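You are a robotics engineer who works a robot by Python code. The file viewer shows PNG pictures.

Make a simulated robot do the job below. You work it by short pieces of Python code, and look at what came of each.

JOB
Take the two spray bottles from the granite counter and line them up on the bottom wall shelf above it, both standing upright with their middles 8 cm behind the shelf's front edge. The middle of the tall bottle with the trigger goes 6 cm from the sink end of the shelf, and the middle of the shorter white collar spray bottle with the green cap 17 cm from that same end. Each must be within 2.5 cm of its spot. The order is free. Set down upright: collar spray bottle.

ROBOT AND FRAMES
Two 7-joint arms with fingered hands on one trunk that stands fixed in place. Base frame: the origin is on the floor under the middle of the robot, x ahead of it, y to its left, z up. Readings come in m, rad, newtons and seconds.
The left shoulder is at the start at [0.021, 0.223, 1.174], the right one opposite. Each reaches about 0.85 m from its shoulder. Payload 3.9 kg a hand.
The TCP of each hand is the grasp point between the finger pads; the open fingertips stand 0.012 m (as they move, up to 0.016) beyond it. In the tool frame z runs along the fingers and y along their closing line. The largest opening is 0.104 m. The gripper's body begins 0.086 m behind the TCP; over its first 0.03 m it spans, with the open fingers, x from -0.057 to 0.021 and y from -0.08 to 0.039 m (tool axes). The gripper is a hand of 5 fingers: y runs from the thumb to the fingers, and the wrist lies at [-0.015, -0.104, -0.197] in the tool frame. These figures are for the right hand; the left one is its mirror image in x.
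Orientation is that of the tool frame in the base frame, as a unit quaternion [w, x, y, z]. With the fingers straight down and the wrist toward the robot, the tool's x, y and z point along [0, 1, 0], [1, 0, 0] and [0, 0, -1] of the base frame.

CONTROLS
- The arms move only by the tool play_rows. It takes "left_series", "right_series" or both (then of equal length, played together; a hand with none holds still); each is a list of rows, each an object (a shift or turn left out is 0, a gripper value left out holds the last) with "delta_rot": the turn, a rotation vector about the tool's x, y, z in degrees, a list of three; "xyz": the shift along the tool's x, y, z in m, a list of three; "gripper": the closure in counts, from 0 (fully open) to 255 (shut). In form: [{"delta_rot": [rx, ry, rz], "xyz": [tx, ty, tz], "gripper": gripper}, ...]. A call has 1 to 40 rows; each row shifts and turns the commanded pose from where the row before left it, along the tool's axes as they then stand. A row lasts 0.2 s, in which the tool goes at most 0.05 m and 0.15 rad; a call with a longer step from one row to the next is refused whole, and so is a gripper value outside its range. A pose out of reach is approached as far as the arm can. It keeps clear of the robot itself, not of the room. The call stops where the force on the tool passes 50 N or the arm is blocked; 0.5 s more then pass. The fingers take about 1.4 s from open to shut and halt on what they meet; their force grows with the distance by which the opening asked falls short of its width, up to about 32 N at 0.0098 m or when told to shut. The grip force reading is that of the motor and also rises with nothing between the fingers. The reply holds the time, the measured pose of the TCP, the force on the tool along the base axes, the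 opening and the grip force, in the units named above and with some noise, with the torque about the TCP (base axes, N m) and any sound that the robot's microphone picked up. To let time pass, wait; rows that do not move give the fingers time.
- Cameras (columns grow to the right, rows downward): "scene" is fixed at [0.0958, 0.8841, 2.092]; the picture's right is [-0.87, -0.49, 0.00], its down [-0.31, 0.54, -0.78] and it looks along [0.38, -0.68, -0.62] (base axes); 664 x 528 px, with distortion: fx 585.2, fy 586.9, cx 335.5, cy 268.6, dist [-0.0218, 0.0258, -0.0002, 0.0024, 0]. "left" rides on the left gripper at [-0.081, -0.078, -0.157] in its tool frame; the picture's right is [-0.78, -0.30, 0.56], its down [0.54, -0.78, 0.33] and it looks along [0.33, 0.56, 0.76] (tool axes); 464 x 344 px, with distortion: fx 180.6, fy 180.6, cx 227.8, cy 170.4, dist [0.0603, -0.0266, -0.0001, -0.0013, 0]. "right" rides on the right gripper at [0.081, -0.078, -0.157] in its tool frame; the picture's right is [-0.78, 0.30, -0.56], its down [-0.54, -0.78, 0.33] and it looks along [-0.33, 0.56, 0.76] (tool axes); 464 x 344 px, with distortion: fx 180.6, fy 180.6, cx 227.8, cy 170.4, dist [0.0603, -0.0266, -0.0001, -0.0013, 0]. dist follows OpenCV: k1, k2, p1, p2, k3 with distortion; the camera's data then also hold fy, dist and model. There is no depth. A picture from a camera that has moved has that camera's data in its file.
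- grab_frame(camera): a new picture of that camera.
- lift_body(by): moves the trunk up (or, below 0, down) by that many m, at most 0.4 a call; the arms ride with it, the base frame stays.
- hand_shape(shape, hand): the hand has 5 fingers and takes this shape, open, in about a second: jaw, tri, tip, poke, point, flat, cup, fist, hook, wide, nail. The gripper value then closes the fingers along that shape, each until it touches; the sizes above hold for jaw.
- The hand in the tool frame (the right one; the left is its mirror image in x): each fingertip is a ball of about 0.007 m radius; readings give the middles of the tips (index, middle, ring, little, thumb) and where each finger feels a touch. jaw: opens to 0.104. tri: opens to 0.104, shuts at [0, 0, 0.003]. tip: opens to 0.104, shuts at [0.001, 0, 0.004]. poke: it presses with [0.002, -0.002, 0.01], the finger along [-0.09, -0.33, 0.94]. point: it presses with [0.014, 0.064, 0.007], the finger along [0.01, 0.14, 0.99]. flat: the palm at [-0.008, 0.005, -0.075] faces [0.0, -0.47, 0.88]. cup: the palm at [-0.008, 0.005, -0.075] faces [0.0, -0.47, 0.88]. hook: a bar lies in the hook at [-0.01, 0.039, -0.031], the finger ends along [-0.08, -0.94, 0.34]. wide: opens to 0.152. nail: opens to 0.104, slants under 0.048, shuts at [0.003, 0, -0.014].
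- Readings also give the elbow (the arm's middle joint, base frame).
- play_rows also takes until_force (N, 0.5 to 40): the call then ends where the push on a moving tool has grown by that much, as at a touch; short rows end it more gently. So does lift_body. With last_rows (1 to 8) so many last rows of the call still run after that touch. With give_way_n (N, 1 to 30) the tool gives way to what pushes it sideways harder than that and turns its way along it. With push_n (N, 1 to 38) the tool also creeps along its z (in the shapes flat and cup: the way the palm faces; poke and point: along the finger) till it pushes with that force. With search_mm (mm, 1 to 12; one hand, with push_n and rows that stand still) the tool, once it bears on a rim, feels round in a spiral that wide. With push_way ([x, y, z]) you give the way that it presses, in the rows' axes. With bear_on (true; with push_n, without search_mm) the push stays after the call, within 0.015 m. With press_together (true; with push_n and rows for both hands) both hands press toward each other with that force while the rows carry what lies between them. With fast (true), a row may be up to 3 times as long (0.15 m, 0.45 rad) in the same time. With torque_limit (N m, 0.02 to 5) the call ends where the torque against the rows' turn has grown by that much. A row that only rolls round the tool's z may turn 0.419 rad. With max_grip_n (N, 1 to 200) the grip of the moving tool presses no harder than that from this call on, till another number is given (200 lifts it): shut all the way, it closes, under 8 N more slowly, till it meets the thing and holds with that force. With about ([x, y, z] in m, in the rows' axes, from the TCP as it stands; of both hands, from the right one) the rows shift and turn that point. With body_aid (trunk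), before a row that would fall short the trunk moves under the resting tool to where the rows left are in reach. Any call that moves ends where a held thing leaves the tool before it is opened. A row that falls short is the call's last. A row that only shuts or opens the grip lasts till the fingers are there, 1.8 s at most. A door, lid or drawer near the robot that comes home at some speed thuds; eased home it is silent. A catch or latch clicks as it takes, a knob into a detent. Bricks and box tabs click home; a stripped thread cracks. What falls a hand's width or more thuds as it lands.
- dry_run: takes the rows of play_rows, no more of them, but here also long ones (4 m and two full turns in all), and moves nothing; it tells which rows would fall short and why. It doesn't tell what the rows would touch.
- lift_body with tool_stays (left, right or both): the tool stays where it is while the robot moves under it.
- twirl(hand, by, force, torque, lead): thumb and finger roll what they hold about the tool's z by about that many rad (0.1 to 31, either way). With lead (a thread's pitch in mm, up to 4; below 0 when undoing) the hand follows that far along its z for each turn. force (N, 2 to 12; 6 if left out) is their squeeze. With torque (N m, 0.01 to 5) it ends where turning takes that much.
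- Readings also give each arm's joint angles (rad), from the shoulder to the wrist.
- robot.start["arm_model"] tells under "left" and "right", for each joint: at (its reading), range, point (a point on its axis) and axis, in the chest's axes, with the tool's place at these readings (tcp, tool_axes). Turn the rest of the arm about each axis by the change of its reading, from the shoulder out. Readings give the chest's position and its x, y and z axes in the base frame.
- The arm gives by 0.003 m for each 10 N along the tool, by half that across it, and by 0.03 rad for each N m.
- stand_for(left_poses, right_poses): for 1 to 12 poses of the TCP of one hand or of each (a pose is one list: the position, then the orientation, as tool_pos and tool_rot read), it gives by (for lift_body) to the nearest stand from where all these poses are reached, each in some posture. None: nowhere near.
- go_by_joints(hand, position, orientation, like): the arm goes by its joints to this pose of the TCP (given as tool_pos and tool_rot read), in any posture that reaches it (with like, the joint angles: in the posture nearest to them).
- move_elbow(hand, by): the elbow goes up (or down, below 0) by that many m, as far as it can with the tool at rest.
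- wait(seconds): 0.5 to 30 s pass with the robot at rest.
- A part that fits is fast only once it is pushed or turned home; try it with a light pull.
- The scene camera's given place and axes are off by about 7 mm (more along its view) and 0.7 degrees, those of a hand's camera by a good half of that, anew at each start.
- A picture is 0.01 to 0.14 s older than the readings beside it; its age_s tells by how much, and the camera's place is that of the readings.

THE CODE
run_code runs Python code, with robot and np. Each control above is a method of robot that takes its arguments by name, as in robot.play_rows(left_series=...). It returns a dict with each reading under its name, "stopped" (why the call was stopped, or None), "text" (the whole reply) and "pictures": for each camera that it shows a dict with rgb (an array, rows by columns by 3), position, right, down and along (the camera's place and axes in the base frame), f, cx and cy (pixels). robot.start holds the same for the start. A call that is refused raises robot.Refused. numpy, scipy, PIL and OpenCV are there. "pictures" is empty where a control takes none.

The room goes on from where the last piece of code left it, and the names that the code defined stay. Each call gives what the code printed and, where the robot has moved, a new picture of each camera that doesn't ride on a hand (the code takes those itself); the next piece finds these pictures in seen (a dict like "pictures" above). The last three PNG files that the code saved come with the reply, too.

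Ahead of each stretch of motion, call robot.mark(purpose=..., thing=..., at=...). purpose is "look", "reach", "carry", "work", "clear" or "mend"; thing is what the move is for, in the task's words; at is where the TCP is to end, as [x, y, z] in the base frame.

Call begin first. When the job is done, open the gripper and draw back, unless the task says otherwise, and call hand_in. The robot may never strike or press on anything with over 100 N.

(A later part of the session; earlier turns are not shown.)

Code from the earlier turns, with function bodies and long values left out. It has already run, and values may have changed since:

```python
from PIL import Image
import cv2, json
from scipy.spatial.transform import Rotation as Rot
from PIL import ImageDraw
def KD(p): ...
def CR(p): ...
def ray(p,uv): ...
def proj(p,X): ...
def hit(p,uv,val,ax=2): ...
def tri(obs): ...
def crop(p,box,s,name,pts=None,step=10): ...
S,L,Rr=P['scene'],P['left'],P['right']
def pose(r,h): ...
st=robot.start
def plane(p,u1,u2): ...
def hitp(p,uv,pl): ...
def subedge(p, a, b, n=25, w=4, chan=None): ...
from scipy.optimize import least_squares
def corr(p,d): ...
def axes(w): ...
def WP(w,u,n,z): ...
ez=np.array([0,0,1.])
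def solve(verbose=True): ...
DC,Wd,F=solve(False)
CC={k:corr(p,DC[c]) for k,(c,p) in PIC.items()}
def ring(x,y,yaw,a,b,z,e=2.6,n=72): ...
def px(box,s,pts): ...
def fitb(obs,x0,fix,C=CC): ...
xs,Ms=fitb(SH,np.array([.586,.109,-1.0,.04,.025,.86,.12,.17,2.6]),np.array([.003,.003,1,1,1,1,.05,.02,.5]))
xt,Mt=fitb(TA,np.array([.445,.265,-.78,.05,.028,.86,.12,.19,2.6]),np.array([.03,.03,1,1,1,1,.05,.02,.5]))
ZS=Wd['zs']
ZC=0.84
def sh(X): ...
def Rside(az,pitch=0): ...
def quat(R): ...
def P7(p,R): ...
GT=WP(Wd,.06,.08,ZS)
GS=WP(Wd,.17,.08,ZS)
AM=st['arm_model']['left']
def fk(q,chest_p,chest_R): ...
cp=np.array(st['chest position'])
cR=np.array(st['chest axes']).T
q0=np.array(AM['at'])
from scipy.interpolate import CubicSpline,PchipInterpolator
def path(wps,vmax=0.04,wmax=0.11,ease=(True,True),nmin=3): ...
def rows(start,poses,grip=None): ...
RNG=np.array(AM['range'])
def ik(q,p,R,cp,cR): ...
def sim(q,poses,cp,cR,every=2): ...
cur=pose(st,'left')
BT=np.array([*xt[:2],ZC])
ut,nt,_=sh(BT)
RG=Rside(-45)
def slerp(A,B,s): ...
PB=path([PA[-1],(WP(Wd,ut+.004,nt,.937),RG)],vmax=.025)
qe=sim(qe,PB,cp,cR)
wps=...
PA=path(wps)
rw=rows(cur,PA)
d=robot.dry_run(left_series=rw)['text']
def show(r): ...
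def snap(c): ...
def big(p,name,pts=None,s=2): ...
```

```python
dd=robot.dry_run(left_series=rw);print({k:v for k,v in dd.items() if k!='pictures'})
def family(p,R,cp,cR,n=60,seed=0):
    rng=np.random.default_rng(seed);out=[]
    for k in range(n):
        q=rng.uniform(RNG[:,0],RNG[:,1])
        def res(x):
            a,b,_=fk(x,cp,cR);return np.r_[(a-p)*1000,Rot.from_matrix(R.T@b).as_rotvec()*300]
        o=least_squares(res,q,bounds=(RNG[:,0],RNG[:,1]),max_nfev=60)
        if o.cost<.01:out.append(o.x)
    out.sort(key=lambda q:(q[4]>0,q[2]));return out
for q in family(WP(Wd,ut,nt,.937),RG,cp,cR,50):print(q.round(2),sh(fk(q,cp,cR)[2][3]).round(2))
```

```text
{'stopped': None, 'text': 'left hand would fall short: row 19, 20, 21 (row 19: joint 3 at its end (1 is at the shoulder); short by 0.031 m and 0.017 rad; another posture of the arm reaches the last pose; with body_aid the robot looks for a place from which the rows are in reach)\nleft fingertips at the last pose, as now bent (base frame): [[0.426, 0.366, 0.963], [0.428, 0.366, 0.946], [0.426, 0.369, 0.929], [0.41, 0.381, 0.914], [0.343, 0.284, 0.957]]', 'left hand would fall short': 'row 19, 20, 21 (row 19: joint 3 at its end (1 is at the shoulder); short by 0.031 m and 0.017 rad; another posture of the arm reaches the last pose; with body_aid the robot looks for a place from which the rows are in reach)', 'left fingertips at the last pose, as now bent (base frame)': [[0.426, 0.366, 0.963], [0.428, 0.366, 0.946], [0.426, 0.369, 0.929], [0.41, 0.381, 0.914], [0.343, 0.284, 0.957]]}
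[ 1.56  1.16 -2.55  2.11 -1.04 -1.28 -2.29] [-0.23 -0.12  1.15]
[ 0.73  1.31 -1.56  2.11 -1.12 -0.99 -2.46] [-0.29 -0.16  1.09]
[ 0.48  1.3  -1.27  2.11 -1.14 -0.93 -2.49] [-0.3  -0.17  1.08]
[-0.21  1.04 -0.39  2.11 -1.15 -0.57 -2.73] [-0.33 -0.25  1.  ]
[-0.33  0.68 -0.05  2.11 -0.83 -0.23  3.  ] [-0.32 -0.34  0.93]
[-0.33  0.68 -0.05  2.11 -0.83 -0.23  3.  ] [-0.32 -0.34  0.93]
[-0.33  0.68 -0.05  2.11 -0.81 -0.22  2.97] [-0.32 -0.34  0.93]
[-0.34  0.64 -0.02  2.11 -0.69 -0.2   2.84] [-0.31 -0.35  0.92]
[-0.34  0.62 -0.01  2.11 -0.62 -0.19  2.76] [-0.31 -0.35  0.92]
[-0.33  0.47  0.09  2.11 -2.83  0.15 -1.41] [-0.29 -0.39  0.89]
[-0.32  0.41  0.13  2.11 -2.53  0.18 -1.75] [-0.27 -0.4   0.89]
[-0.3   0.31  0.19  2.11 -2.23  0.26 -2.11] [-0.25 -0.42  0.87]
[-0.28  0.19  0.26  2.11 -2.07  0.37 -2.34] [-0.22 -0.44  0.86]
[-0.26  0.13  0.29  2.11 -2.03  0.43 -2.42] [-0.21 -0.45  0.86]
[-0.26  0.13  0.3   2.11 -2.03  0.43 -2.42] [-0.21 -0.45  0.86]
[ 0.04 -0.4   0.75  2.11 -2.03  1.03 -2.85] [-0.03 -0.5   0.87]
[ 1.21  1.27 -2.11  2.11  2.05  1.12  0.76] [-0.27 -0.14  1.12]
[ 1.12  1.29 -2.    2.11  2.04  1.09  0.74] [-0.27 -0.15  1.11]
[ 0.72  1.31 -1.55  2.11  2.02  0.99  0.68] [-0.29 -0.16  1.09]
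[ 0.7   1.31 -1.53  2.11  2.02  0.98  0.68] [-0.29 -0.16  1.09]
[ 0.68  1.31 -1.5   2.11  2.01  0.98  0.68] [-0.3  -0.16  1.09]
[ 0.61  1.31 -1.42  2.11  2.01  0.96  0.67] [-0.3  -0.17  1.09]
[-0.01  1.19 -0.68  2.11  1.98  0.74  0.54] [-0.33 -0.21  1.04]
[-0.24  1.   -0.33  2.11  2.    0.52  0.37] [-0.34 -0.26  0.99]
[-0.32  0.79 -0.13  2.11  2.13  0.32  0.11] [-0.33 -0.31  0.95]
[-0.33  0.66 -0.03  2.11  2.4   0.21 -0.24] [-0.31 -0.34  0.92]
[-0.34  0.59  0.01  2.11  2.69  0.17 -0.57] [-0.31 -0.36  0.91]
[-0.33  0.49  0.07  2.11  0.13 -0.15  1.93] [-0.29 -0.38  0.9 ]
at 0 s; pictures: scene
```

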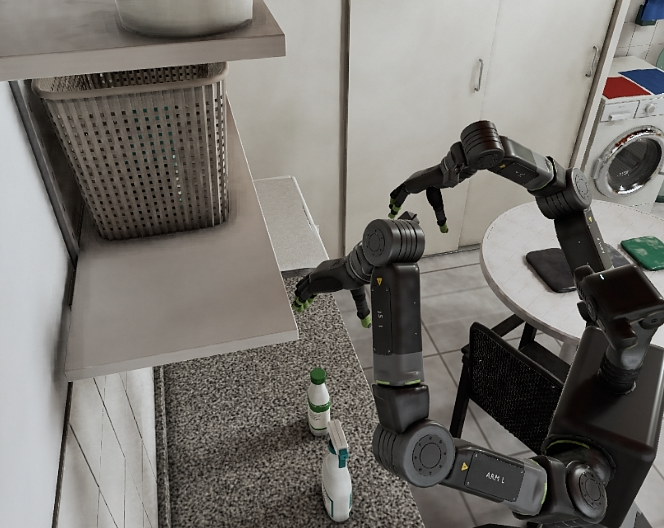

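```python
pre=(WP(Wd,.06,nt,.96),RG)
HANDPTS=np.array([[x,y,z] for x in (-.024,.058) for y,z in ((.074,.011),(.074,-.03),(.041,-.08),(-.02,-.075))]+[[0,-.068,.011],[0,-.05,.011],[-.081,-.078,-.157]])
for q3 in (-.8,-1.2,-1.5):
    def res(x):
        a,b,_=fk(x,cp,cR);return np.r_[(a-pre[0])*1000,Rot.from_matrix(pre[1].T@b).as_rotvec()*300,(x[2]-q3)*10]
    qg=least_squares(res,[.6,1.4,-1.45,2.15,1.85,1,.85]).x;print(qg)
    for s in np.linspace(0,1,11):
        q=q0+(qg-q0)*s;a,b,pts=fk(q,cp,cR);H=sh(a+HANDPTS@b.T)
        print(round(s,1),sh(a).round(3),'z',b[:,2].round(2),'hand umax %.3f nmax %.3f zmin %.3f'%(H[:,0].max(),H[:,1].max(),H[:,2].min()),'wr',sh(pts[5]).round(2),'el',sh(pts[3]).round(2))
```

```text
[-0.1723  1.6072 -0.8     2.2008  1.8051  1.048   0.9514]
0.0 [ 0.2   -0.11   1.386] z [-0. -0. -1.] hand umax 0.269 nmax -0.017 zmin 1.375 wr [ 0.12 -0.17  1.58] el [-0.07 -0.15  1.34]
0.1 [ 0.255 -0.073  1.307] z [ 0.03 -0.2  -0.98] hand umax 0.328 nmax 0.022 zmin 1.288 wr [ 0.14 -0.11  1.49] el [-0.08 -0.12  1.28]
0.2 [ 0.29  -0.052  1.23 ] z [ 0.05 -0.4  -0.92] hand umax 0.364 nmax 0.045 zmin 1.204 wr [ 0.14 -0.06  1.39] el [-0.1  -0.1   1.22]
0.3 [ 0.305 -0.043  1.159] z [ 0.08 -0.58 -0.81] hand umax 0.376 nmax 0.055 zmin 1.128 wr [ 0.13 -0.03  1.3 ] el [-0.13 -0.1   1.16]
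0.4 [ 0.301 -0.041  1.099] z [ 0.13 -0.72 -0.68] hand umax 0.368 nmax 0.057 zmin 1.062 wr [ 0.1  -0.02  1.2 ] el [-0.17 -0.11  1.12]
0.5 [ 0.28  -0.044  1.049] z [ 0.2  -0.82 -0.53] hand umax 0.341 nmax 0.052 zmin 1.008 wr [ 0.07 -0.03  1.12] el [-0.22 -0.13  1.09]
0.6 [ 0.247 -0.051  1.01 ] z [ 0.29 -0.87 -0.39] hand umax 0.300 nmax 0.043 zmin 0.965 wr [ 0.03 -0.05  1.06] el [-0.26 -0.15  1.08]
0.7 [ 0.205 -0.061  0.983] z [ 0.4  -0.88 -0.26] hand umax 0.249 nmax 0.030 zmin 0.935 wr [-0.02 -0.08  1.01] el [-0.3  -0.17  1.09]
0.8 [ 0.158 -0.072  0.967] z [ 0.5  -0.85 -0.15] hand umax 0.191 nmax 0.014 zmin 0.915 wr [-0.06 -0.12  0.97] el [-0.32 -0.18  1.11]
0.9 [ 0.109 -0.085  0.959] z [ 0.61 -0.79 -0.06] hand umax 0.131 nmax -0.005 zmin 0.904 wr [-0.1  -0.16  0.95] el [-0.34 -0.19  1.14]
1.0 [ 0.06  -0.099  0.96 ] z [ 0.71 -0.71 -0.  ] hand umax 0.071 nmax -0.025 zmin 0.902 wr [-0.14 -0.2   0.94] el [-0.34 -0.19  1.17]
[ 0.2373  1.5986 -1.2     2.2008  1.8004  1.0317  0.9469]
0.0 [ 0.2   -0.11   1.386] z [-0. -0. -1.] hand umax 0.269 nmax -0.017 zmin 1.375 wr [ 0.12 -0.17  1.58] el [-0.07 -0.15  1.34]
0.1 [ 0.252 -0.073  1.315] z [ 0.05 -0.17 -0.98] hand umax 0.325 nmax 0.022 zmin 1.299 wr [ 0.13 -0.11  1.5 ] el [-0.08 -0.12  1.29]
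0.2 [ 0.288 -0.052  1.242] z [ 0.08 -0.34 -0.94] hand umax 0.361 nmax 0.044 zmin 1.221 wr [ 0.14 -0.07  1.41] el [-0.1  -0.11  1.23]
0.3 [ 0.306 -0.045  1.174] z [ 0.1  -0.51 -0.85] hand umax 0.378 nmax 0.053 zmin 1.148 wr [ 0.14 -0.04  1.32] el [-0.13 -0.1   1.19]
0.4 [ 0.308 -0.047  1.113] z [ 0.13 -0.66 -0.74] hand umax 0.376 nmax 0.051 zmin 1.081 wr [ 0.12 -0.03  1.23] el [-0.17 -0.11  1.15]
0.5 [ 0.293 -0.055  1.061] z [ 0.18 -0.78 -0.6 ] hand umax 0.357 nmax 0.043 zmin 1.025 wr [ 0.09 -0.04  1.15] el [-0.2  -0.12  1.12]
0.6 [ 0.265 -0.065  1.02 ] z [ 0.24 -0.86 -0.45] hand umax 0.322 nmax 0.031 zmin 0.979 wr [ 0.05 -0.06  1.08] el [-0.24 -0.13  1.1 ]
0.7 [ 0.225 -0.076  0.99 ] z [ 0.34 -0.89 -0.3 ] hand umax 0.273 nmax 0.017 zmin 0.944 wr [ 0.   -0.09  1.02] el [-0.28 -0.15  1.1 ]
0.8 [ 0.176 -0.085  0.97 ] z [ 0.45 -0.88 -0.17] hand umax 0.214 nmax 0.003 zmin 0.920 wr [-0.04 -0.12  0.98] el [-0.31 -0.17  1.11]
0.9 [ 0.12  -0.092  0.96 ] z [ 0.58 -0.81 -0.07] hand umax 0.145 nmax -0.011 zmin 0.906 wr [-0.09 -0.16  0.95] el [-0.33 -0.18  1.14]
1.0 [ 0.06  -0.099  0.96 ] z [ 0.71 -0.71 -0.  ] hand umax 0.071 nmax -0.025 zmin 0.902 wr [-0.14 -0.2   0.94] el [-0.35 -0.19  1.17]
[ 0.5425  1.5968 -1.5     2.2008  1.7978  1.0229  0.9445]
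0.0 [ 0.2   -0.11   1.386] z [-0. -0. -1.] hand umax 0.269 nmax -0.017 zmin 1.375 wr [ 0.12 -0.17  1.58] el [-0.07 -0.15  1.34]
0.1 [ 0.25  -0.073  1.321] z [ 0.06 -0.15 -0.99] hand umax 0.322 nmax 0.021 zmin 1.305 wr [ 0.13 -0.12  1.51] el [-0.08 -0.13  1.3 ]
0.2 [ 0.285 -0.051  1.252] z [ 0.1  -0.3  -0.95] hand umax 0.358 nmax 0.044 zmin 1.233 wr [ 0.14 -0.08  1.42] el [-0.1  -0.11  1.25]
0.3 [ 0.305 -0.044  1.185] z [ 0.12 -0.46 -0.88] hand umax 0.377 nmax 0.053 zmin 1.163 wr [ 0.14 -0.05  1.33] el [-0.13 -0.1   1.2 ]
0.4 [ 0.309 -0.047  1.123] z [ 0.14 -0.61 -0.78] hand umax 0.379 nmax 0.051 zmin 1.096 wr [ 0.12 -0.04  1.25] el [-0.16 -0.1   1.17]
0.5 [ 0.297 -0.057  1.069] z [ 0.17 -0.74 -0.65] hand umax 0.363 nmax 0.041 zmin 1.037 wr [ 0.1  -0.04  1.16] el [-0.2  -0.11  1.14]
0.6 [ 0.272 -0.07   1.027] z [ 0.22 -0.84 -0.5 ] hand umax 0.332 nmax 0.027 zmin 0.988 wr [ 0.06 -0.06  1.09] el [-0.24 -0.13  1.12]
0.7 [ 0.234 -0.082  0.995] z [ 0.3  -0.89 -0.34] hand umax 0.285 nmax 0.012 zmin 0.951 wr [ 0.01 -0.08  1.03] el [-0.27 -0.14  1.12]
0.8 [ 0.185 -0.091  0.973] z [ 0.42 -0.89 -0.2 ] hand umax 0.225 nmax -0.002 zmin 0.924 wr [-0.04 -0.12  0.98] el [-0.3  -0.16  1.12]
0.9 [ 0.127 -0.096  0.962] z [ 0.56 -0.83 -0.08] hand umax 0.153 nmax -0.013 zmin 0.908 wr [-0.09 -0.16  0.96] el [-0.33 -0.18  1.14]
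1.0 [ 0.06  -0.099  0.96 ] z [ 0.71 -0.71 -0.  ] hand umax 0.071 nmax -0.025 zmin 0.902 wr [-0.14 -0.2   0.94] el [-0.35 -0.19  1.16]
at 0 s; pictures: none, as the robot has not moved
```

```python
cp2=cp+[0,0,.1]
q=q0.copy()
for dz in np.linspace(0.02,.1,5): q,e=ik(q,*cur,cp+[0,0,dz],cR)
print(q)
wps=[cur,(WP(Wd,.14,-.07,1.27),slerp(cur[1],RG,.4)),(WP(Wd,.06,-.07,1.14),slerp(cur[1],RG,.8)),(WP(Wd,.04,nt+.006,1.03),slerp(cur[1],RG,.97)),(WP(Wd,.065,nt,.955),RG)]
PA=path(wps);qe=sim(q,PA,cp2,cR)
PB=path([PA[-1],(WP(Wd,ut+.004,nt,.937),RG)],vmax=.025);qe=sim(qe,PB,cp2,cR)
RP=Rside(30)
PC=path([PB[-1],(WP(Wd,.17,-.095,1.02),Rside(-40)),(WP(Wd,.21,-.085,1.28),Rside(-15)),(WP(Wd,.15,-.11,1.55),Rside(12)),(WP(Wd,.06,-.09,1.685),Rside(27)),(WP(Wd,.058,.08,1.68),RP)]);print(len(PC));qe=sim(qe,PC,cp2,cR)
```

```text
[ 2.172   0.7827 -1.339   1.6022  1.5179 -1.7452  0.8089]
0 tcp [ 0.199 -0.106  1.379] q [ 2.18  0.81 -1.36  1.63  1.53 -1.71  0.83] e0.0 elb [-0.14 -0.13  1.4 ] wr [ 0.11 -0.17  1.58]
2 tcp [ 0.187 -0.093  1.355] q [ 2.13  0.96 -1.36  1.75  1.53 -1.58  0.93] e0.0 elb [-0.18 -0.12  1.38] wr [ 0.08 -0.15  1.54]
4 tcp [ 0.169 -0.079  1.321] q [ 2.03  1.16 -1.35  1.91  1.5  -1.38  1.05] e0.0 elb [-0.23 -0.13  1.34] wr [ 0.03 -0.13  1.49]
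6 tcp [ 0.149 -0.071  1.285] q [ 1.91  1.37 -1.36  2.06  1.45 -1.14  1.17] e0.0 elb [-0.29 -0.15  1.3 ] wr [-0.01 -0.12  1.43]
8 tcp [ 0.126 -0.07   1.249] q [ 1.8   1.58 -1.41  2.19  1.37 -0.85  1.31] e0.0 elb [-0.34 -0.19  1.28] wr [-0.06 -0.13  1.37]
10 tcp [ 0.1   -0.07   1.215] q [ 1.71  1.77 -1.54  2.28  1.22 -0.53  1.48] e0.0 elb [-0.38 -0.23  1.27] wr [-0.1  -0.13  1.3 ]
12 tcp [ 0.075 -0.07   1.175] q [ 1.84  1.91 -1.91  2.31  0.85 -0.27  1.79] e0.0 elb [-0.4  -0.27  1.25] wr [-0.13 -0.14  1.23]
14 tcp [ 0.055 -0.072  1.123] q [ 2.23  2.13 -2.44  2.27  0.61 -0.13  1.87] e0.0 elb [-0.41 -0.31  1.17] wr [-0.15 -0.16  1.15]
16 tcp [ 0.041 -0.089  1.054] q [ 2.26  2.37 -2.57  2.21 -0.61  0.09  3.  ] e34.4 elb [-0.41 -0.38  1.12] wr [-0.19 -0.18  1.08]
18 tcp [ 0.05  -0.097  0.986] q [ 2.35  2.57 -2.57  2.07 -0.71  0.36  3.  ] e83.9 elb [-0.39 -0.43  1.08] wr [-0.22 -0.18  1.04]
20 tcp [ 0.065 -0.099  0.955] q [ 2.36  2.57 -2.57  2.02 -0.73  0.41  3.  ] e113.4 elb [-0.38 -0.43  1.08] wr [-0.22 -0.17  1.03]
0 tcp [ 0.071 -0.099  0.954] q [ 2.36  2.57 -2.57  2.02 -0.73  0.41  3.  ] e118.5 elb [-0.38 -0.43  1.08] wr [-0.22 -0.17  1.03]
2 tcp [ 0.1   -0.099  0.948] q [ 2.37  2.57 -2.57  2.04 -0.75  0.41  3.  ] e143.8 elb [-0.38 -0.43  1.08] wr [-0.22 -0.17  1.03]
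4 tcp [ 0.137 -0.099  0.941] q [ 2.38  2.57 -2.57  2.05 -0.77  0.42  3.  ] e177.1 elb [-0.38 -0.42  1.07] wr [-0.22 -0.17  1.03]
6 tcp [ 0.156 -0.099  0.937] q [ 2.39  2.57 -2.57  2.05 -0.78  0.43  3.  ] e193.6 elb [-0.38 -0.42  1.07] wr [-0.21 -0.17  1.04]
27
0 tcp [ 0.158 -0.098  0.949] q [ 2.38  2.57 -2.57  2.08 -0.77  0.4   3.  ] e190.4 elb [-0.38 -0.42  1.07] wr [-0.21 -0.18  1.04]
2 tcp [ 0.167 -0.096  1.005] q [ 2.14  1.86 -2.57  2.36 -0.27 -0.45  3.  ] e146.8 elb [-0.39 -0.25  1.22] wr [-0.1  -0.19  1.14]
4 tcp [ 0.182 -0.092  1.082] q [ 2.24  1.79 -2.57  2.45 -0.2  -0.67  3.  ] e120.2 elb [-0.38 -0.23  1.22] wr [-0.08 -0.2   1.18]
6 tcp [ 0.197 -0.088  1.159] q [ 2.4   1.68 -2.57  2.51 -0.07 -0.91  3.  ] e108.5 elb [-0.35 -0.2   1.24] wr [-0.05 -0.21  1.22]
8 tcp [ 0.208 -0.085  1.237] q [ 1.09  1.01 -1.22  2.42 -0.26 -1.65  3.  ] e0.0 elb [-0.19 -0.12  1.18] wr [ 0.08 -0.26  1.22]
10 tcp [ 0.209 -0.086  1.315] q [ 1.19  0.81 -0.99  2.4  -0.15 -1.92  2.73] e0.0 elb [-0.12 -0.11  1.19] wr [ 0.1  -0.28  1.3 ]
12 tcp [ 0.197 -0.094  1.393] q [ 1.08  0.33 -0.52  2.32 -0.53 -2.01  2.03] e0.0 elb [ 0.01 -0.16  1.13] wr [ 0.12 -0.3   1.38]
14 tcp [ 0.178 -0.104  1.468] q [ 1.25  0.05 -0.39  2.2  -0.83 -2.01  1.66] e0.0 elb [ 0.1  -0.2   1.18] wr [ 0.12 -0.32  1.45]
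16 tcp [ 0.153 -0.11   1.542] q [ 1.47 -0.07 -0.31  2.02 -1.02 -1.98  1.48] e0.0 elb [ 0.13 -0.22  1.25] wr [ 0.13 -0.33  1.53]
18 tcp [ 0.116 -0.107  1.611] q [ 1.67 -0.11 -0.22  1.84 -1.14 -1.92  1.38] e0.0 elb [ 0.14 -0.23  1.31] wr [ 0.12 -0.33  1.6 ]
20 tcp [ 0.069 -0.097  1.674] q [ 1.85 -0.1  -0.14  1.65 -1.2  -1.84  1.34] e0.0 elb [ 0.12 -0.23  1.37] wr [ 0.1  -0.32  1.66]
22 tcp [ 0.058 -0.028  1.684] q [ 1.84 -0.03 -0.06  1.49 -1.18 -1.69  1.46] e0.0 elb [ 0.11 -0.21  1.37] wr [ 0.1  -0.25  1.67]
24 tcp [0.058 0.045 1.682] q [ 1.83  0.04  0.01  1.32 -1.13 -1.54  1.59] e0.0 elb [ 0.09 -0.2   1.37] wr [ 0.11 -0.17  1.67]
26 tcp [0.058 0.08  1.68 ] q [ 1.84  0.08  0.04  1.22 -1.11 -1.47  1.65] e0.0 elb [ 0.08 -0.19  1.37] wr [ 0.11 -0.14  1.67]
at 0 s; pictures: none, as the robot has not moved
```

```python
def swivel(pts):
    s,e,w=pts[1],pts[3],pts[5];a=(w-s)/np.linalg.norm(w-s);d=-ez-(-ez@a)*a;d/=np.linalg.norm(d);l=np.cross(a,d)
    v=e-s;return np.degrees(np.arctan2(v@l,v@d))
def iks(p,R,sw,cp,cR,qi=(.6,.8,-.6,2.,2.,1.,0)):
    def res(x):
        a,b,pts=fk(x,cp,cR);return np.r_[(a-p)*1000,Rot.from_matrix(R.T@b).as_rotvec()*300,(swivel(pts)-sw)]
    o=least_squares(res,np.array(qi,float),method='lm');return o.x,o.cost
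def marg(q): return np.minimum(q-RNG[:,0],RNG[:,1]-q).min()
print('start swivel',swivel(fk(q0,cp,cR)[2]))
for nm,p,R,c in [('A',WP(Wd,.04,-.06,1.2),RG,cp),('A1.15',WP(Wd,.04,-.06,1.12),RG,cp),('pre',*pre,cp),('grasp',WP(Wd,ut,nt,.937),RG,cp),('A up',WP(Wd,.04,-.06,1.2),RG,cp2),('grasp up',WP(Wd,ut,nt,.937),RG,cp2),
   ('x1',WP(Wd,.21,-.085,1.28),Rside(-15),cp2),('x2',WP(Wd,.2,-.07,1.3),Rside(-40),cp2),('x3',WP(Wd,.17,-.1,1.5),Rside(-20),cp2),('x4',WP(Wd,.04,-.09,1.685),Rside(15),cp2),('T',GT+[0,0,.1],RP,cp2),('S',GS+[0,0,.1],RP,cp2)]:
    print(nm);qi=(.6,.8,-.6,2.,2.,1.,0)
    for sw in (80,60,40,20,0,-20):
        q,c_=iks(p,R,sw,c,cR,qi);qi=q;print('  ',sw,q.round(2),round(marg(q),2),sh(fk(q,c,cR)[2][3]).round(2),'' if c_<.01 else 'X')
```

```text
start swivel 65.30283834385509
A
   80 [ 1.91  2.04 -1.72  2.39  3.81  0.28 -0.69] -0.94 [-0.42 -0.3   1.13] 
   60 [ 2.51  2.15 -2.09  2.39  4.21  0.55 -1.23] -1.35 [-0.39 -0.3   1.04] 
   40 [ 2.92  2.33 -2.26  2.39  4.29  0.85 -1.46] -1.43 [-0.33 -0.28  0.96] 
   20 [ 3.23  2.54 -2.31  2.39  4.28  1.15 -1.63] -1.42 [-0.24 -0.27  0.91] 
   0 [ 3.5   2.74 -2.28  2.39  4.22  1.45 -1.78] -1.36 [-0.14 -0.26  0.9 ] 
   -20 [ 3.76  2.94 -2.2   2.39  4.12  1.74 -1.96] -1.25 [-0.05 -0.24  0.91] 
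A1.15
   80 [ 2.13  2.13 -2.17  2.37  3.33  0.19 -0.49] -0.47 [-0.42 -0.32  1.08] 
   60 [ 2.53  2.33 -2.33  2.37  4.17  0.4  -1.46] -1.31 [-0.38 -0.34  1.  ] 
   40 [ 2.82  2.54 -2.36  2.37  4.31  0.7  -1.75] -1.45 [-0.32 -0.35  0.92] 
   20 [ 3.07  2.76 -2.32  2.37  4.32  1.01 -1.92] -1.46 [-0.23 -0.35  0.87] 
   0 [ 3.32  2.96 -2.23  2.37  4.27  1.31 -2.07] -1.41 [-0.13 -0.34  0.86] 
   -20 [ 3.58  3.14 -2.09  2.37  4.18  1.61 -2.22] -1.32 [-0.04 -0.32  0.87] 
pre
   80 [-0.75  0.84  0.27  2.2   1.57  0.23  0.79] 0.31 [-0.39 -0.35  1.01] 
   60 [-0.63  0.56  0.37  2.2   1.67 -0.09  0.56] 0.31 [-0.36 -0.41  0.95] 
   40 [-0.49  0.28  0.5   2.2   1.51 -0.41  0.58] 0.31 [-0.29 -0.46  0.9 ] 
   20 [-0.33  0.03  0.65  2.2   1.42 -0.73  0.52] 0.31 [-0.21 -0.49  0.86] 
   0 [-0.12 -0.19  0.85  2.2   1.34 -1.05  0.45] 0.21 [-0.12 -0.49  0.85] 
   -20 [ 0.13 -0.36  1.1   2.2   1.23 -1.36  0.35] 0.05 [-0.02 -0.47  0.86] 
grasp
   80 [-0.22  1.03 -0.37  2.11  1.99  0.56  0.41] 0.4 [-0.33 -0.25  1.  ] 
   60 [-0.33  0.75 -0.1   2.11  2.18  0.28  0.03] 0.4 [-0.32 -0.32  0.94] 
   40 [-0.33  0.46  0.1   2.11  3.51  0.16 -1.48] -0.65 [-0.28 -0.39  0.89] 
   20 [-0.27  0.17  0.27  2.11  4.22  0.39 -2.37] -1.36 [-0.22 -0.44  0.86] 
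   0 [-0.17 -0.1   0.46  2.11  4.3   0.67 -2.64] -1.44 [-0.14 -0.48  0.85] 
   -20 [-0.01 -0.35  0.69  2.11  4.27  0.96 -2.81] -1.41 [-0.05 -0.5   0.86] 
A up
   80 [ 2.17  2.15 -2.27  2.35  3.16  0.16 -0.38] -0.3 [-0.41 -0.32  1.17] 
   60 [ 2.53  2.36 -2.38  2.35  4.19  0.36 -1.54] -1.33 [-0.38 -0.35  1.09] 
   40 [ 2.8   2.59 -2.39  2.35  4.34  0.66 -1.84] -1.47 [-0.31 -0.36  1.02] 
   20 [ 3.04  2.81 -2.33  2.35  4.34  0.97 -2.  ] -1.48 [-0.23 -0.37  0.97] 
   0 [ 3.28  3.01 -2.22  2.35  4.29  1.28 -2.14] -1.43 [-0.13 -0.36  0.95] 
   -20 [ 3.54  3.18 -2.07  2.35  4.21  1.58 -2.29] -1.34 [-0.04 -0.34  0.97] 
grasp up
   80 [-0.12  0.89 -0.58  1.8   1.52  0.61  0.79] 0.72 [-0.31 -0.27  1.06] 
   60 [-0.27  0.65 -0.25  1.8   1.2   0.33  0.92] 0.72 [-0.3  -0.33  1.02] 
   40 [-0.31  0.39  0.    1.8  -0.02  0.15  1.96] 0.72 [-0.27 -0.4   0.98] 
   20 [-0.28  0.13  0.23  1.8  -1.21  0.33  2.97] 0.04 [-0.21 -0.45  0.96] 
   0 [-0.19 -0.11  0.46  1.8  -1.53  0.61  3.09] -0.09 [-0.14 -0.49  0.95] 
   -20 [-0.04 -0.33  0.72  1.8  -1.72  0.89  3.07] -0.07 [-0.06 -0.5   0.96] 
x1
   80 [ 1.32  0.95 -1.28  2.41  3.02  1.82 -0.16] -0.16 [-0.16 -0.11  1.22] 
   60 [ 0.9   0.79 -0.8   2.41  2.86  1.75 -0.5 ] 0.01 [-0.14 -0.14  1.13] 
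   40 [ 0.66  0.53 -0.5   2.41  2.72  1.63 -0.82] 0.1 [-0.1  -0.19  1.05] 
   20 [ 0.52  0.25 -0.3   2.41  2.63  1.48 -1.12] 0.1 [-0.05 -0.26  1.  ] 
   0 [ 0.46 -0.06 -0.14  2.41  2.59  1.31 -1.41] 0.1 [ 0.   -0.34  0.98] 
   -20 [ 0.44 -0.37  0.01  2.41  2.6   1.13 -1.72] 0.03 [ 0.06 -0.42  1.  ] 
x2
   80 [ 1.01  1.33 -0.86  2.38  3.26  0.96 -0.22] -0.4 [-0.28 -0.15  1.23] 
   60 [ 0.55  1.06 -0.27  2.38  3.38  1.02 -0.62] -0.52 [-0.25 -0.16  1.14] 
   40 [ 0.47  0.75 -0.05  2.38  3.46  1.11 -0.98] -0.59 [-0.19 -0.19  1.06] 
   20 [ 0.48  0.44  0.1   2.38  3.49  1.22 -1.33] -0.63 [-0.12 -0.23  1.01] 
   0 [ 0.53  0.14  0.25  2.38  3.48  1.33 -1.66] -0.62 [-0.03 -0.27  1.  ] 
   -20 [ 0.63 -0.16  0.41  2.38  3.44  1.44 -1.98] -0.58 [ 0.05 -0.32  1.01] 
x3
   80 [ 2.08  1.02 -1.22  2.27  3.8   1.72 -0.38] -0.94 [-0.2  -0.12  1.36] 
   60 [ 1.65  0.85 -0.7   2.27  3.61  1.89 -0.66] -0.74 [-0.13 -0.1   1.3 ] 
   40 [ 1.45  0.59 -0.39  2.27  3.36  2.   -0.99] -0.5 [-0.05 -0.11  1.25] 
   20 [ 1.35  0.29 -0.18  2.27  3.08  2.03 -1.35] -0.22 [ 0.03 -0.15  1.21] 
   0 [ 1.32 -0.01 -0.    2.27  2.81  1.96 -1.7 ] 0.04 [ 0.11 -0.21  1.2 ] 
   -20 [ 1.35 -0.31  0.17  2.27  2.59  1.82 -2.01] 0.09 [ 0.17 -0.28  1.21] 
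x4
   80 [ 2.45  0.72 -1.18  1.73  3.53  2.21 -0.87] -0.66 [-0.15 -0.17  1.47] 
   60 [ 2.19  0.58 -0.78  1.73  3.1   2.25 -1.21] -0.25 [-0.08 -0.15  1.44] 
   40 [ 2.02  0.37 -0.46  1.73  2.68  2.18 -1.55] -0.18 [-0.   -0.16  1.41] 
   20 [ 1.94  0.13 -0.2   1.73  2.33  2.02 -1.8 ] -0.01 [ 0.07 -0.19  1.4 ] 
   0 [ 1.91 -0.12  0.04  1.73  2.06  1.8  -1.97] 0.21 [ 0.12 -0.24  1.39] 
   -20 [ 1.96 -0.37  0.29  1.73  1.83  1.54 -2.07] 0.03 [ 0.16 -0.31  1.4 ] 
T
   80 [ 2.33  0.71 -1.45  1.31  3.35  1.88 -0.72] -0.49 [-0.12 -0.15  1.45] 
   60 [ 2.08  0.64 -1.02  1.31  3.01  1.89 -0.95] -0.14 [-0.08 -0.13  1.41] 
   40 [ 1.91  0.5  -0.64  1.31  2.67  1.82 -1.17] 0.19 [-0.03 -0.13  1.37] 
   20 [ 1.81  0.32 -0.31  1.31  2.37  1.69 -1.35] 0.31 [ 0.03 -0.15  1.35] 
   0 [ 1.77  0.12 -0.02  1.31  2.09  1.52 -1.48] 0.49 [ 0.08 -0.18  1.35] 
   -20 [ 1.8  -0.08  0.26  1.31  1.83  1.32 -1.56] 0.32 [ 0.12 -0.22  1.35] 
S
   80 [ 2.2   0.38 -1.33  0.93  3.18  1.8  -0.7 ] -0.32 [-0.01 -0.18  1.45] 
   60 [ 2.06  0.31 -0.97  0.93  2.83  1.78 -0.86] 0.03 [ 0.02 -0.17  1.42] 
   40 [ 1.95  0.21 -0.62  0.93  2.5   1.71 -1.01] 0.3 [ 0.05 -0.18  1.4 ] 
   20 [ 1.88  0.08 -0.3   0.93  2.18  1.59 -1.12] 0.42 [ 0.09 -0.2   1.38] 
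   0 [ 1.86 -0.07  0.02  0.93  1.87  1.45 -1.19] 0.33 [ 0.12 -0.23  1.37] 
   -20 [ 1.89 -0.22  0.34  0.93  1.57  1.29 -1.22] 0.18 [ 0.14 -0.26  1.38]
at 0 s; pictures: none, as the robot has not moved
```

```python
def shelf_dist(X):
    s=sh(X);lo=np.array([0,0,ZS-.02]);hi=np.array([1,.29,ZS]);return np.linalg.norm(np.maximum(np.maximum(lo-s,s-hi),0),axis=-1)
def tall_dist(X):
    s=sh(X);lo=np.array([ut-.065,nt-.03,ZC]);hi=np.array([ut+.055,nt+.03,1.11]);return np.linalg.norm(np.maximum(np.maximum(lo-s,s-hi),0),axis=-1)
HP=np.vstack([HANDPTS,[[x,y,z] for x in (-.02,.02,.055) for y in (-.06,-.02,.02,.06) for z in (-.08,-.11)]])
qlift=np.array([2.172,0.7827,-1.339,1.6022,1.5179,-1.7452,0.8089])
for lab,qs,c in (('low',q0,cp),('up',qlift,cp2)):
  for A in [(.02,-.08,1.22),(.0,-.09,1.15),(.04,-.09,1.22)]:
    for sw in (45,30):
        qg,c_=iks(WP(Wd,*A),RG,sw,c,cR,(0,.5,.6,2.35,1.1,-.8,1.2))
        ds=[];tr=[]
        for s in np.linspace(0,1,21):
            a,b,pts=fk(qs+(qg-qs)*s,c,cR);H=a+HP@b.T
            ds.append((min(shelf_dist(H).min(),shelf_dist(pts[5:]).min()-.055),tall_dist(H).min()));tr.append(sh(a))
        tr=np.array(tr);print(lab,A,sw,qg.round(2),'clear',np.min(ds,0).round(3),'len',np.linalg.norm(np.diff(tr,axis=0),axis=1).sum().round(2),tr[[5,10,15]].round(2).tolist())
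```

```text
low (0.02, -0.08, 1.22) 45 [-0.41  0.87  1.09  2.44  1.24 -0.81  1.74] clear [0.052 0.062] len 0.46 [[0.27, -0.11, 1.28], [0.22, -0.07, 1.22], [0.1, -0.03, 1.19]]
low (0.02, -0.08, 1.22) 30 [-0.11  0.75  0.99  2.44  1.24 -1.05  1.64] clear [0.052 0.074] len 0.41 [[0.27, -0.13, 1.3], [0.23, -0.1, 1.25], [0.13, -0.06, 1.22]]
low (0.0, -0.09, 1.15) 45 [-0.51  0.61  1.04  2.46  1.36 -0.71  1.4 ] clear [0.052 0.006] len 0.53 [[0.29, -0.14, 1.26], [0.26, -0.11, 1.2], [0.13, -0.07, 1.14]]
low (0.0, -0.09, 1.15) 30 [-0.27  0.49  1.03  2.46  1.35 -0.95  1.33] clear [0.052 0.02 ] len 0.51 [[0.29, -0.15, 1.28], [0.26, -0.14, 1.23], [0.15, -0.09, 1.17]]
low (0.04, -0.09, 1.22) 45 [-0.34  0.89  1.    2.49  1.12 -0.84  1.85] clear [0.052 0.061] len 0.44 [[0.27, -0.1, 1.28], [0.23, -0.07, 1.22], [0.12, -0.04, 1.2]]
low (0.04, -0.09, 1.22) 30 [-0.05  0.75  0.9   2.49  1.14 -1.07  1.72] clear [0.052 0.071] len 0.4 [[0.27, -0.12, 1.3], [0.24, -0.1, 1.25], [0.14, -0.07, 1.22]]
up (0.02, -0.08, 1.22) 45 [-0.47  0.58  0.88  2.42  1.26 -0.64  1.36] clear [0.052 0.07 ] len 0.48 [[0.29, -0.19, 1.3], [0.28, -0.19, 1.28], [0.18, -0.12, 1.24]]
up (0.02, -0.08, 1.22) 30 [-0.26  0.44  0.9   2.42  1.27 -0.89  1.25] clear [0.052 0.083] len 0.49 [[0.28, -0.2, 1.32], [0.28, -0.21, 1.31], [0.19, -0.13, 1.27]]
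up (0.0, -0.09, 1.15) 45 [-0.55  0.38  0.83  2.34  1.53 -0.59  0.89] clear [0.052 0.021] len 0.58 [[0.3, -0.21, 1.29], [0.29, -0.23, 1.26], [0.19, -0.15, 1.21]]
up (0.0, -0.09, 1.15) 30 [-0.36  0.23  0.9   2.34  1.47 -0.84  0.86] clear [0.052 0.037] len 0.59 [[0.29, -0.22, 1.31], [0.29, -0.25, 1.29], [0.2, -0.15, 1.24]]
up (0.04, -0.09, 1.22) 45 [-0.45  0.6   0.81  2.47  1.11 -0.64  1.49] clear [0.052 0.067] len 0.46 [[0.29, -0.18, 1.3], [0.28, -0.19, 1.27], [0.19, -0.12, 1.24]]
up (0.04, -0.09, 1.22) 30 [-0.25  0.43  0.82  2.47  1.16 -0.87  1.33] clear [0.052 0.076] len 0.48 [[0.29, -0.2, 1.32], [0.28, -0.22, 1.3], [0.2, -0.14, 1.27]]
at 0 s; pictures: none, as the robot has not moved
```

```python
g=np.clip((L['rgb']/255.)**.6*255,0,255).astype(np.uint8);Lg=dict(L);Lg['rgb']=g
crop(Lg,(170,240,400,344),5,'a.png')
for uv in [(318,331),(335,341),(305,333),(312,340)]:print(uv,[sh(hit(CC['L'],uv,z)).round(3) for z in (.84,.6,.3)])
Sg=dict(S);Sg['rgb']=np.clip((S['rgb']/255.)**.6*255,0,255).astype(np.uint8)
crop(Sg,(380,400,664,528),4,'b.png',step=20)
```

```text
(318, 331) [array([-0.048, -0.16 ,  0.84 ]), array([-0.135, -0.14 ,  0.6  ]), array([-0.243, -0.114,  0.3  ])]
(335, 341) [array([-0.044, -0.203,  0.84 ]), array([-0.13 , -0.197,  0.6  ]), array([-0.237, -0.19 ,  0.3  ])]
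(305, 333) [array([-0.073, -0.131,  0.84 ]), array([-0.169, -0.1  ,  0.6  ]), array([-0.288, -0.062,  0.3  ])]
(312, 340) [array([-0.078, -0.152,  0.84 ]), array([-0.175, -0.128,  0.6  ]), array([-0.296, -0.099,  0.3  ])]
at 0 s; pictures: a.png, b.png
```

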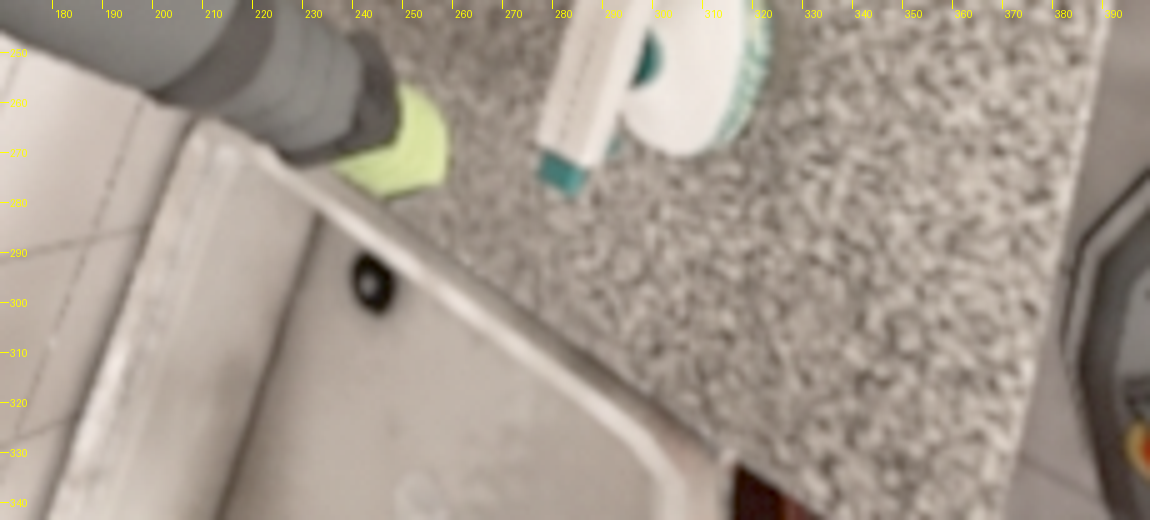

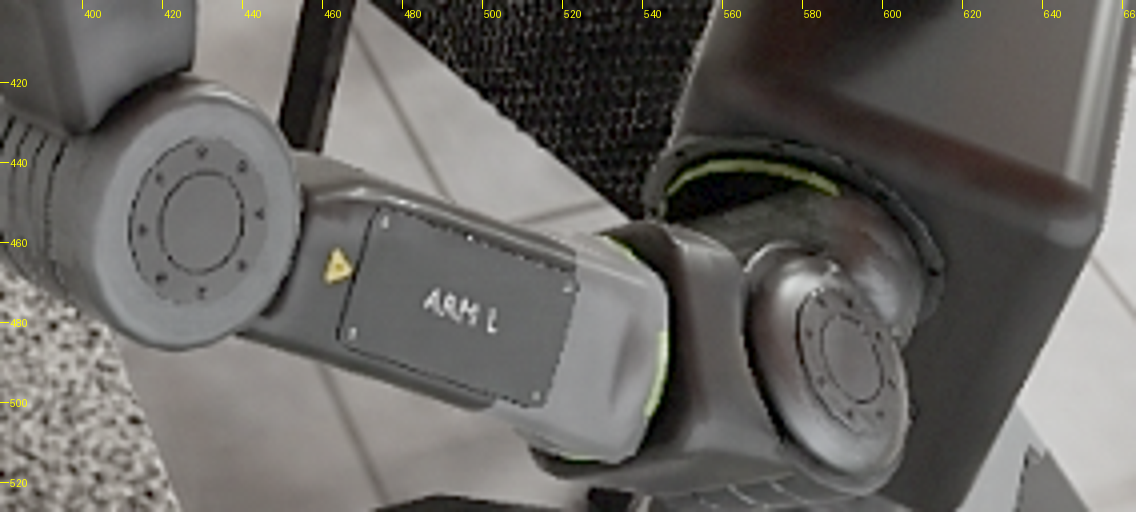

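```python
A=WP(Wd,.025,-.07,1.215)
qg,_=iks(A,RG,38,cp,cR,(0,.5,.6,2.35,1.1,-.8,1.2));print(qg)
robot.mark(purpose='reach',thing='tall spray bottle with the trigger',at=[float(v) for v in WP(Wd,ut+.004,nt,.937)])
r=robot.go_by_joints(hand='left',position=[float(v) for v in A],orientation=quat(RG),like=[float(v) for v in qg]);show(r);print(r['text'])
L1=snap('left');big(L1,'a.png',proj(corr(L1,DC['left']),np.vstack([Mt,Ms])[::3]))
cur=pose(r,'left')
PA=path([cur,(WP(Wd,.035,-.075,1.08),RG),(WP(Wd,.06,nt,.96),RG)]);PB=path([PA[-1],(WP(Wd,ut+.004,nt,.937),RG)],vmax=.025)
print(robot.dry_run(left_series=rows(cur,PA+PB))['text'])
```

```text
[-0.2318  0.8162  0.9819  2.4161  1.2212 -0.9056  1.675 ]
stopped None t 5.1 tcp [0.377  0.3757 1.2145] shelf [ 0.0247 -0.0705  1.2145] az -45.0 x [-0.003 -0.    -1.   ] F [0.4, -0.2, 0.5] T [0.03, -0.01, -0.02] gap 0.1038 0.2 q [0.632, 2.351, -0.963, 2.419, 1.967, 0.574, 1.506] elbow [-0.3716 -0.3371  1.3634] chest [-0.0186, 0.0021, 1.1732]
clock: 5.1
left_tool_pos: [0.377, 0.3757, 1.2145]
left_tool_rot: [0.652, 0.27, 0.654, -0.271]
left_ft_force: [0.4, -0.2, 0.5]
left_wrist_torque: [0.03, -0.01, -0.02]
left_finger_gap: 0.1038
left_gripper_force: 0.2
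left_shape: jaw
left_fingertips: [[-0.0064, 0.0577, 0.0025], [0.0112, 0.0601, 0.0043], [0.0276, 0.0596, 0.0006], [0.0427, 0.0569, -0.0193], [-0.0007, -0.0588, 0.0019]]
left_joint angles: [0.632, 2.351, -0.963, 2.419, 1.967, 0.574, 1.506]
left_elbow: [-0.0919, 0.4666, 1.3634]
right_tool_pos: [0.4636, -0.108, 1.3867]
right_tool_rot: [0.0, 0.708, 0.706, 0.0]
right_ft_force: [0.4, 1.0, -0.6]
right_wrist_torque: [-0.02, -0.01, -0.01]
right_finger_gap: 0.1037
right_gripper_force: 0.1
right_shape: jaw
right_fingertips: [[0.006, 0.0576, 0.0033], [-0.0106, 0.0592, 0.0046], [-0.028, 0.0589, 0.0004], [-0.0433, 0.0571, -0.0192], [0.0001, -0.0591, 0.0022]]
right_joint angles: [2.494, 0.396, -1.576, 1.211, -1.393, 1.73, -2.313]
right_elbow: [0.22, -0.3321, 1.4133]
trunk travel left (down, up): [-0.289, 0.102]
chest position: [-0.0186, 0.0021, 1.1732]
chest axes: [[0.9993, 0.0, -0.0387], [0.0, 1.0, -0.0012], [0.0387, 0.0012, 0.9993]]
every row is in reach
left fingertips at the last pose, as now bent (base frame): [[0.494, 0.303, 0.944], [0.495, 0.303, 0.927], [0.493, 0.306, 0.91], [0.478, 0.317, 0.895], [0.411, 0.221, 0.938]]
at 5 s; pictures: scene, a.png
```

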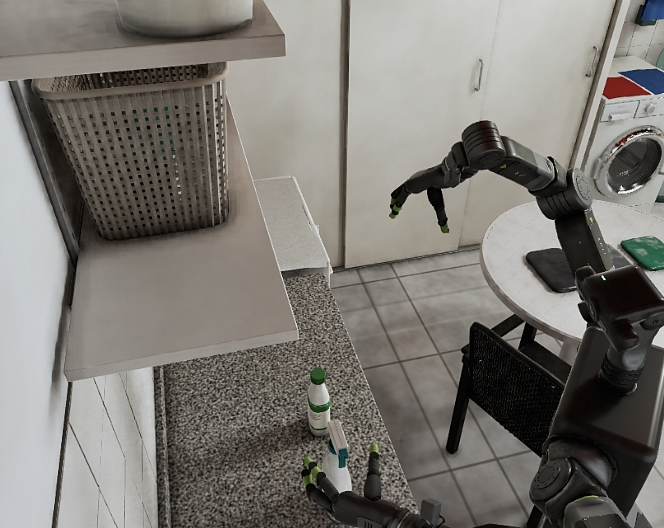

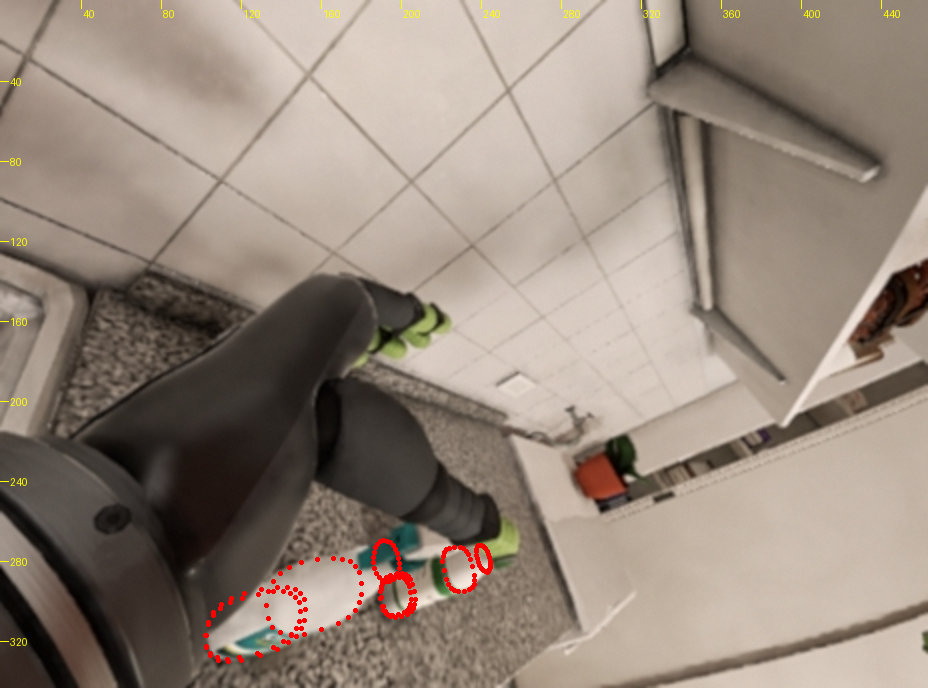

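```python
r=robot.play_rows(left_series=rows(cur,PA));show(r)
L2=snap('left');big(L2,'a.png',proj(corr(L2,DC['left']),np.vstack([Mt])[::3]))
big(L2,'b.png')
```

```text
stopped None t 8.2 tcp [0.3845 0.3329 0.9606] shelf [ 0.0603 -0.0955  0.9606] az -45.0 x [ 0.002  0.002 -1.   ] F [0.5, 0.8, -0.3] T [-0.03, 0.01, -0.03] gap 0.1038 0.0 q [0.361, 1.599, -1.318, 2.201, 1.801, 1.026, 0.942] elbow [-0.3468 -0.1934  1.1688] chest [-0.0181, 0.0023, 1.1732]
at 8 s; pictures: scene, a.png, b.png
```

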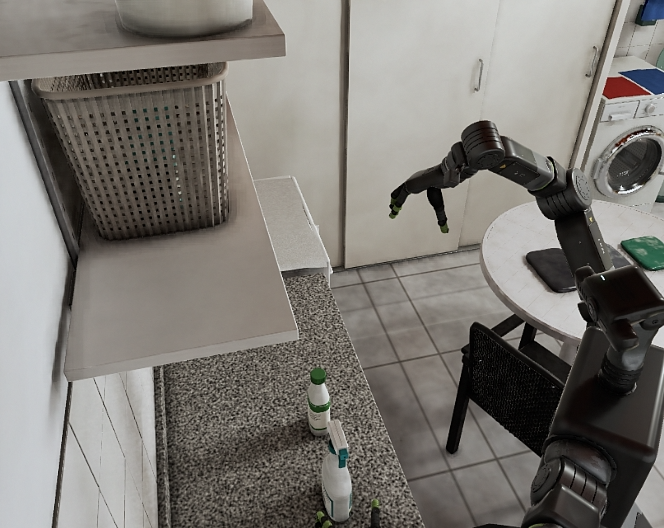

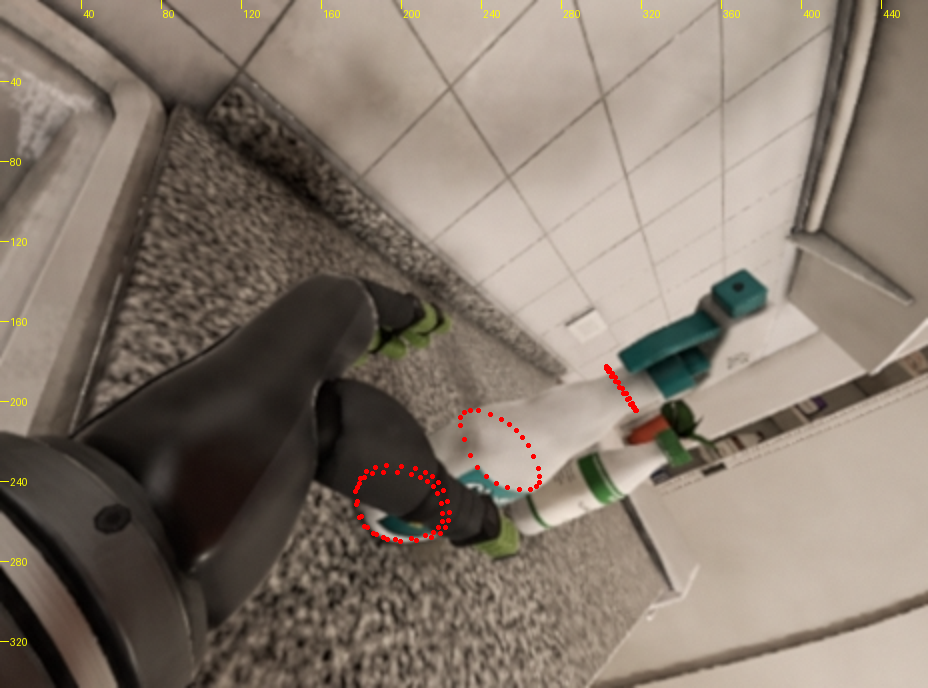

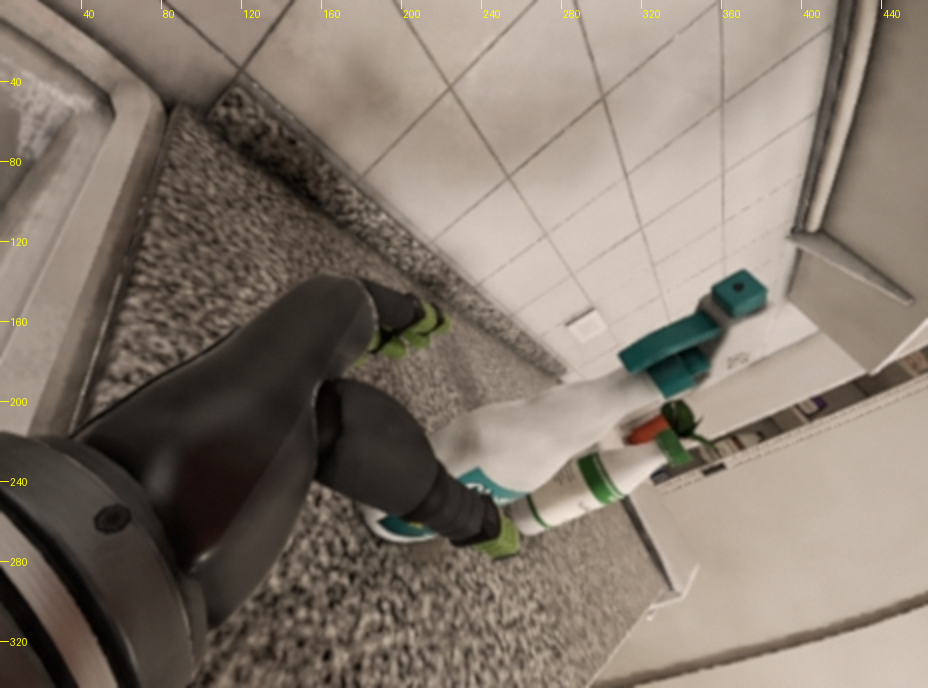

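```python
def virt(p,target,f,size,name,pts=None,up=ez,labels=None,gamma=.8):
    o=np.array(p['position']);z=np.array(target)-o;z/=np.linalg.norm(z);x=np.cross(z,up);x/=np.linalg.norm(x);y=np.cross(z,x)
    W,H=size;uu,vv=np.meshgrid(np.arange(W)-W/2,np.arange(H)-H/2)
    D=uu[...,None]/f*x+vv[...,None]/f*y+z
    m=proj(p,o+D.reshape(-1,3)).reshape(H,W,2).astype(np.float32)
    im=cv2.remap(p['rgb'],m[...,0],m[...,1],cv2.INTER_CUBIC);im=Image.fromarray((255*(im/255.)**gamma).astype(np.uint8));d=ImageDraw.Draw(im)
    def pj(X):v=np.array(X)-o;return W/2+f*(v@x)/(v@z),H/2+f*(v@y)/(v@z)
    if pts is not None:
        for X in pts:a,b=pj(X);d.ellipse([a-1.5,b-1.5,a+1.5,b+1.5],fill=(255,0,0))
    for X,t in (labels or []):d.text(pj(X),t,fill=(0,0,255))
    im.save(name)
    return dict(position=o,right=x,down=y,along=z,f=f,fy=f,cx=W/2,cy=H/2,dist=np.zeros(5),rgb=np.array(im))
L2c=corr(L2,DC['left']);L1c=corr(L1,DC['left'])
pts=np.vstack([ring(*xt[:5],ZC+h,xt[8],40) for h in (0,.06,.09,.12)]+[ring(*xs[:5],ZC+h,xs[8],30) for h in (0,.12)]+[ring(*xs[:3],.018,.018,1.0407,2,20)])
V2=virt(L2c,BT+[0,0,.13],750,(700,950),'a.png',pts)
V1=virt(L1c,BT+[0,0,.13],1300,(700,950),'b.png',pts)
print('nozzle hole',tri([(CC['S'],(344.3,456.5)),(L2c,(368.5,143))]))
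print('cap',tri([(CC['S'],(317.5,373)),(CC['L'],(323.7,171.3)),(L2c,(340,221.5))]))
```

```text
nozzle hole (array([0.4061, 0.3059, 1.0992]), [0.001, 0.001])
cap (array([0.5878, 0.1082, 1.0394]), [0.0012, 0.0011, 0.0022])
at 8 s; pictures: a.png, b.png
```

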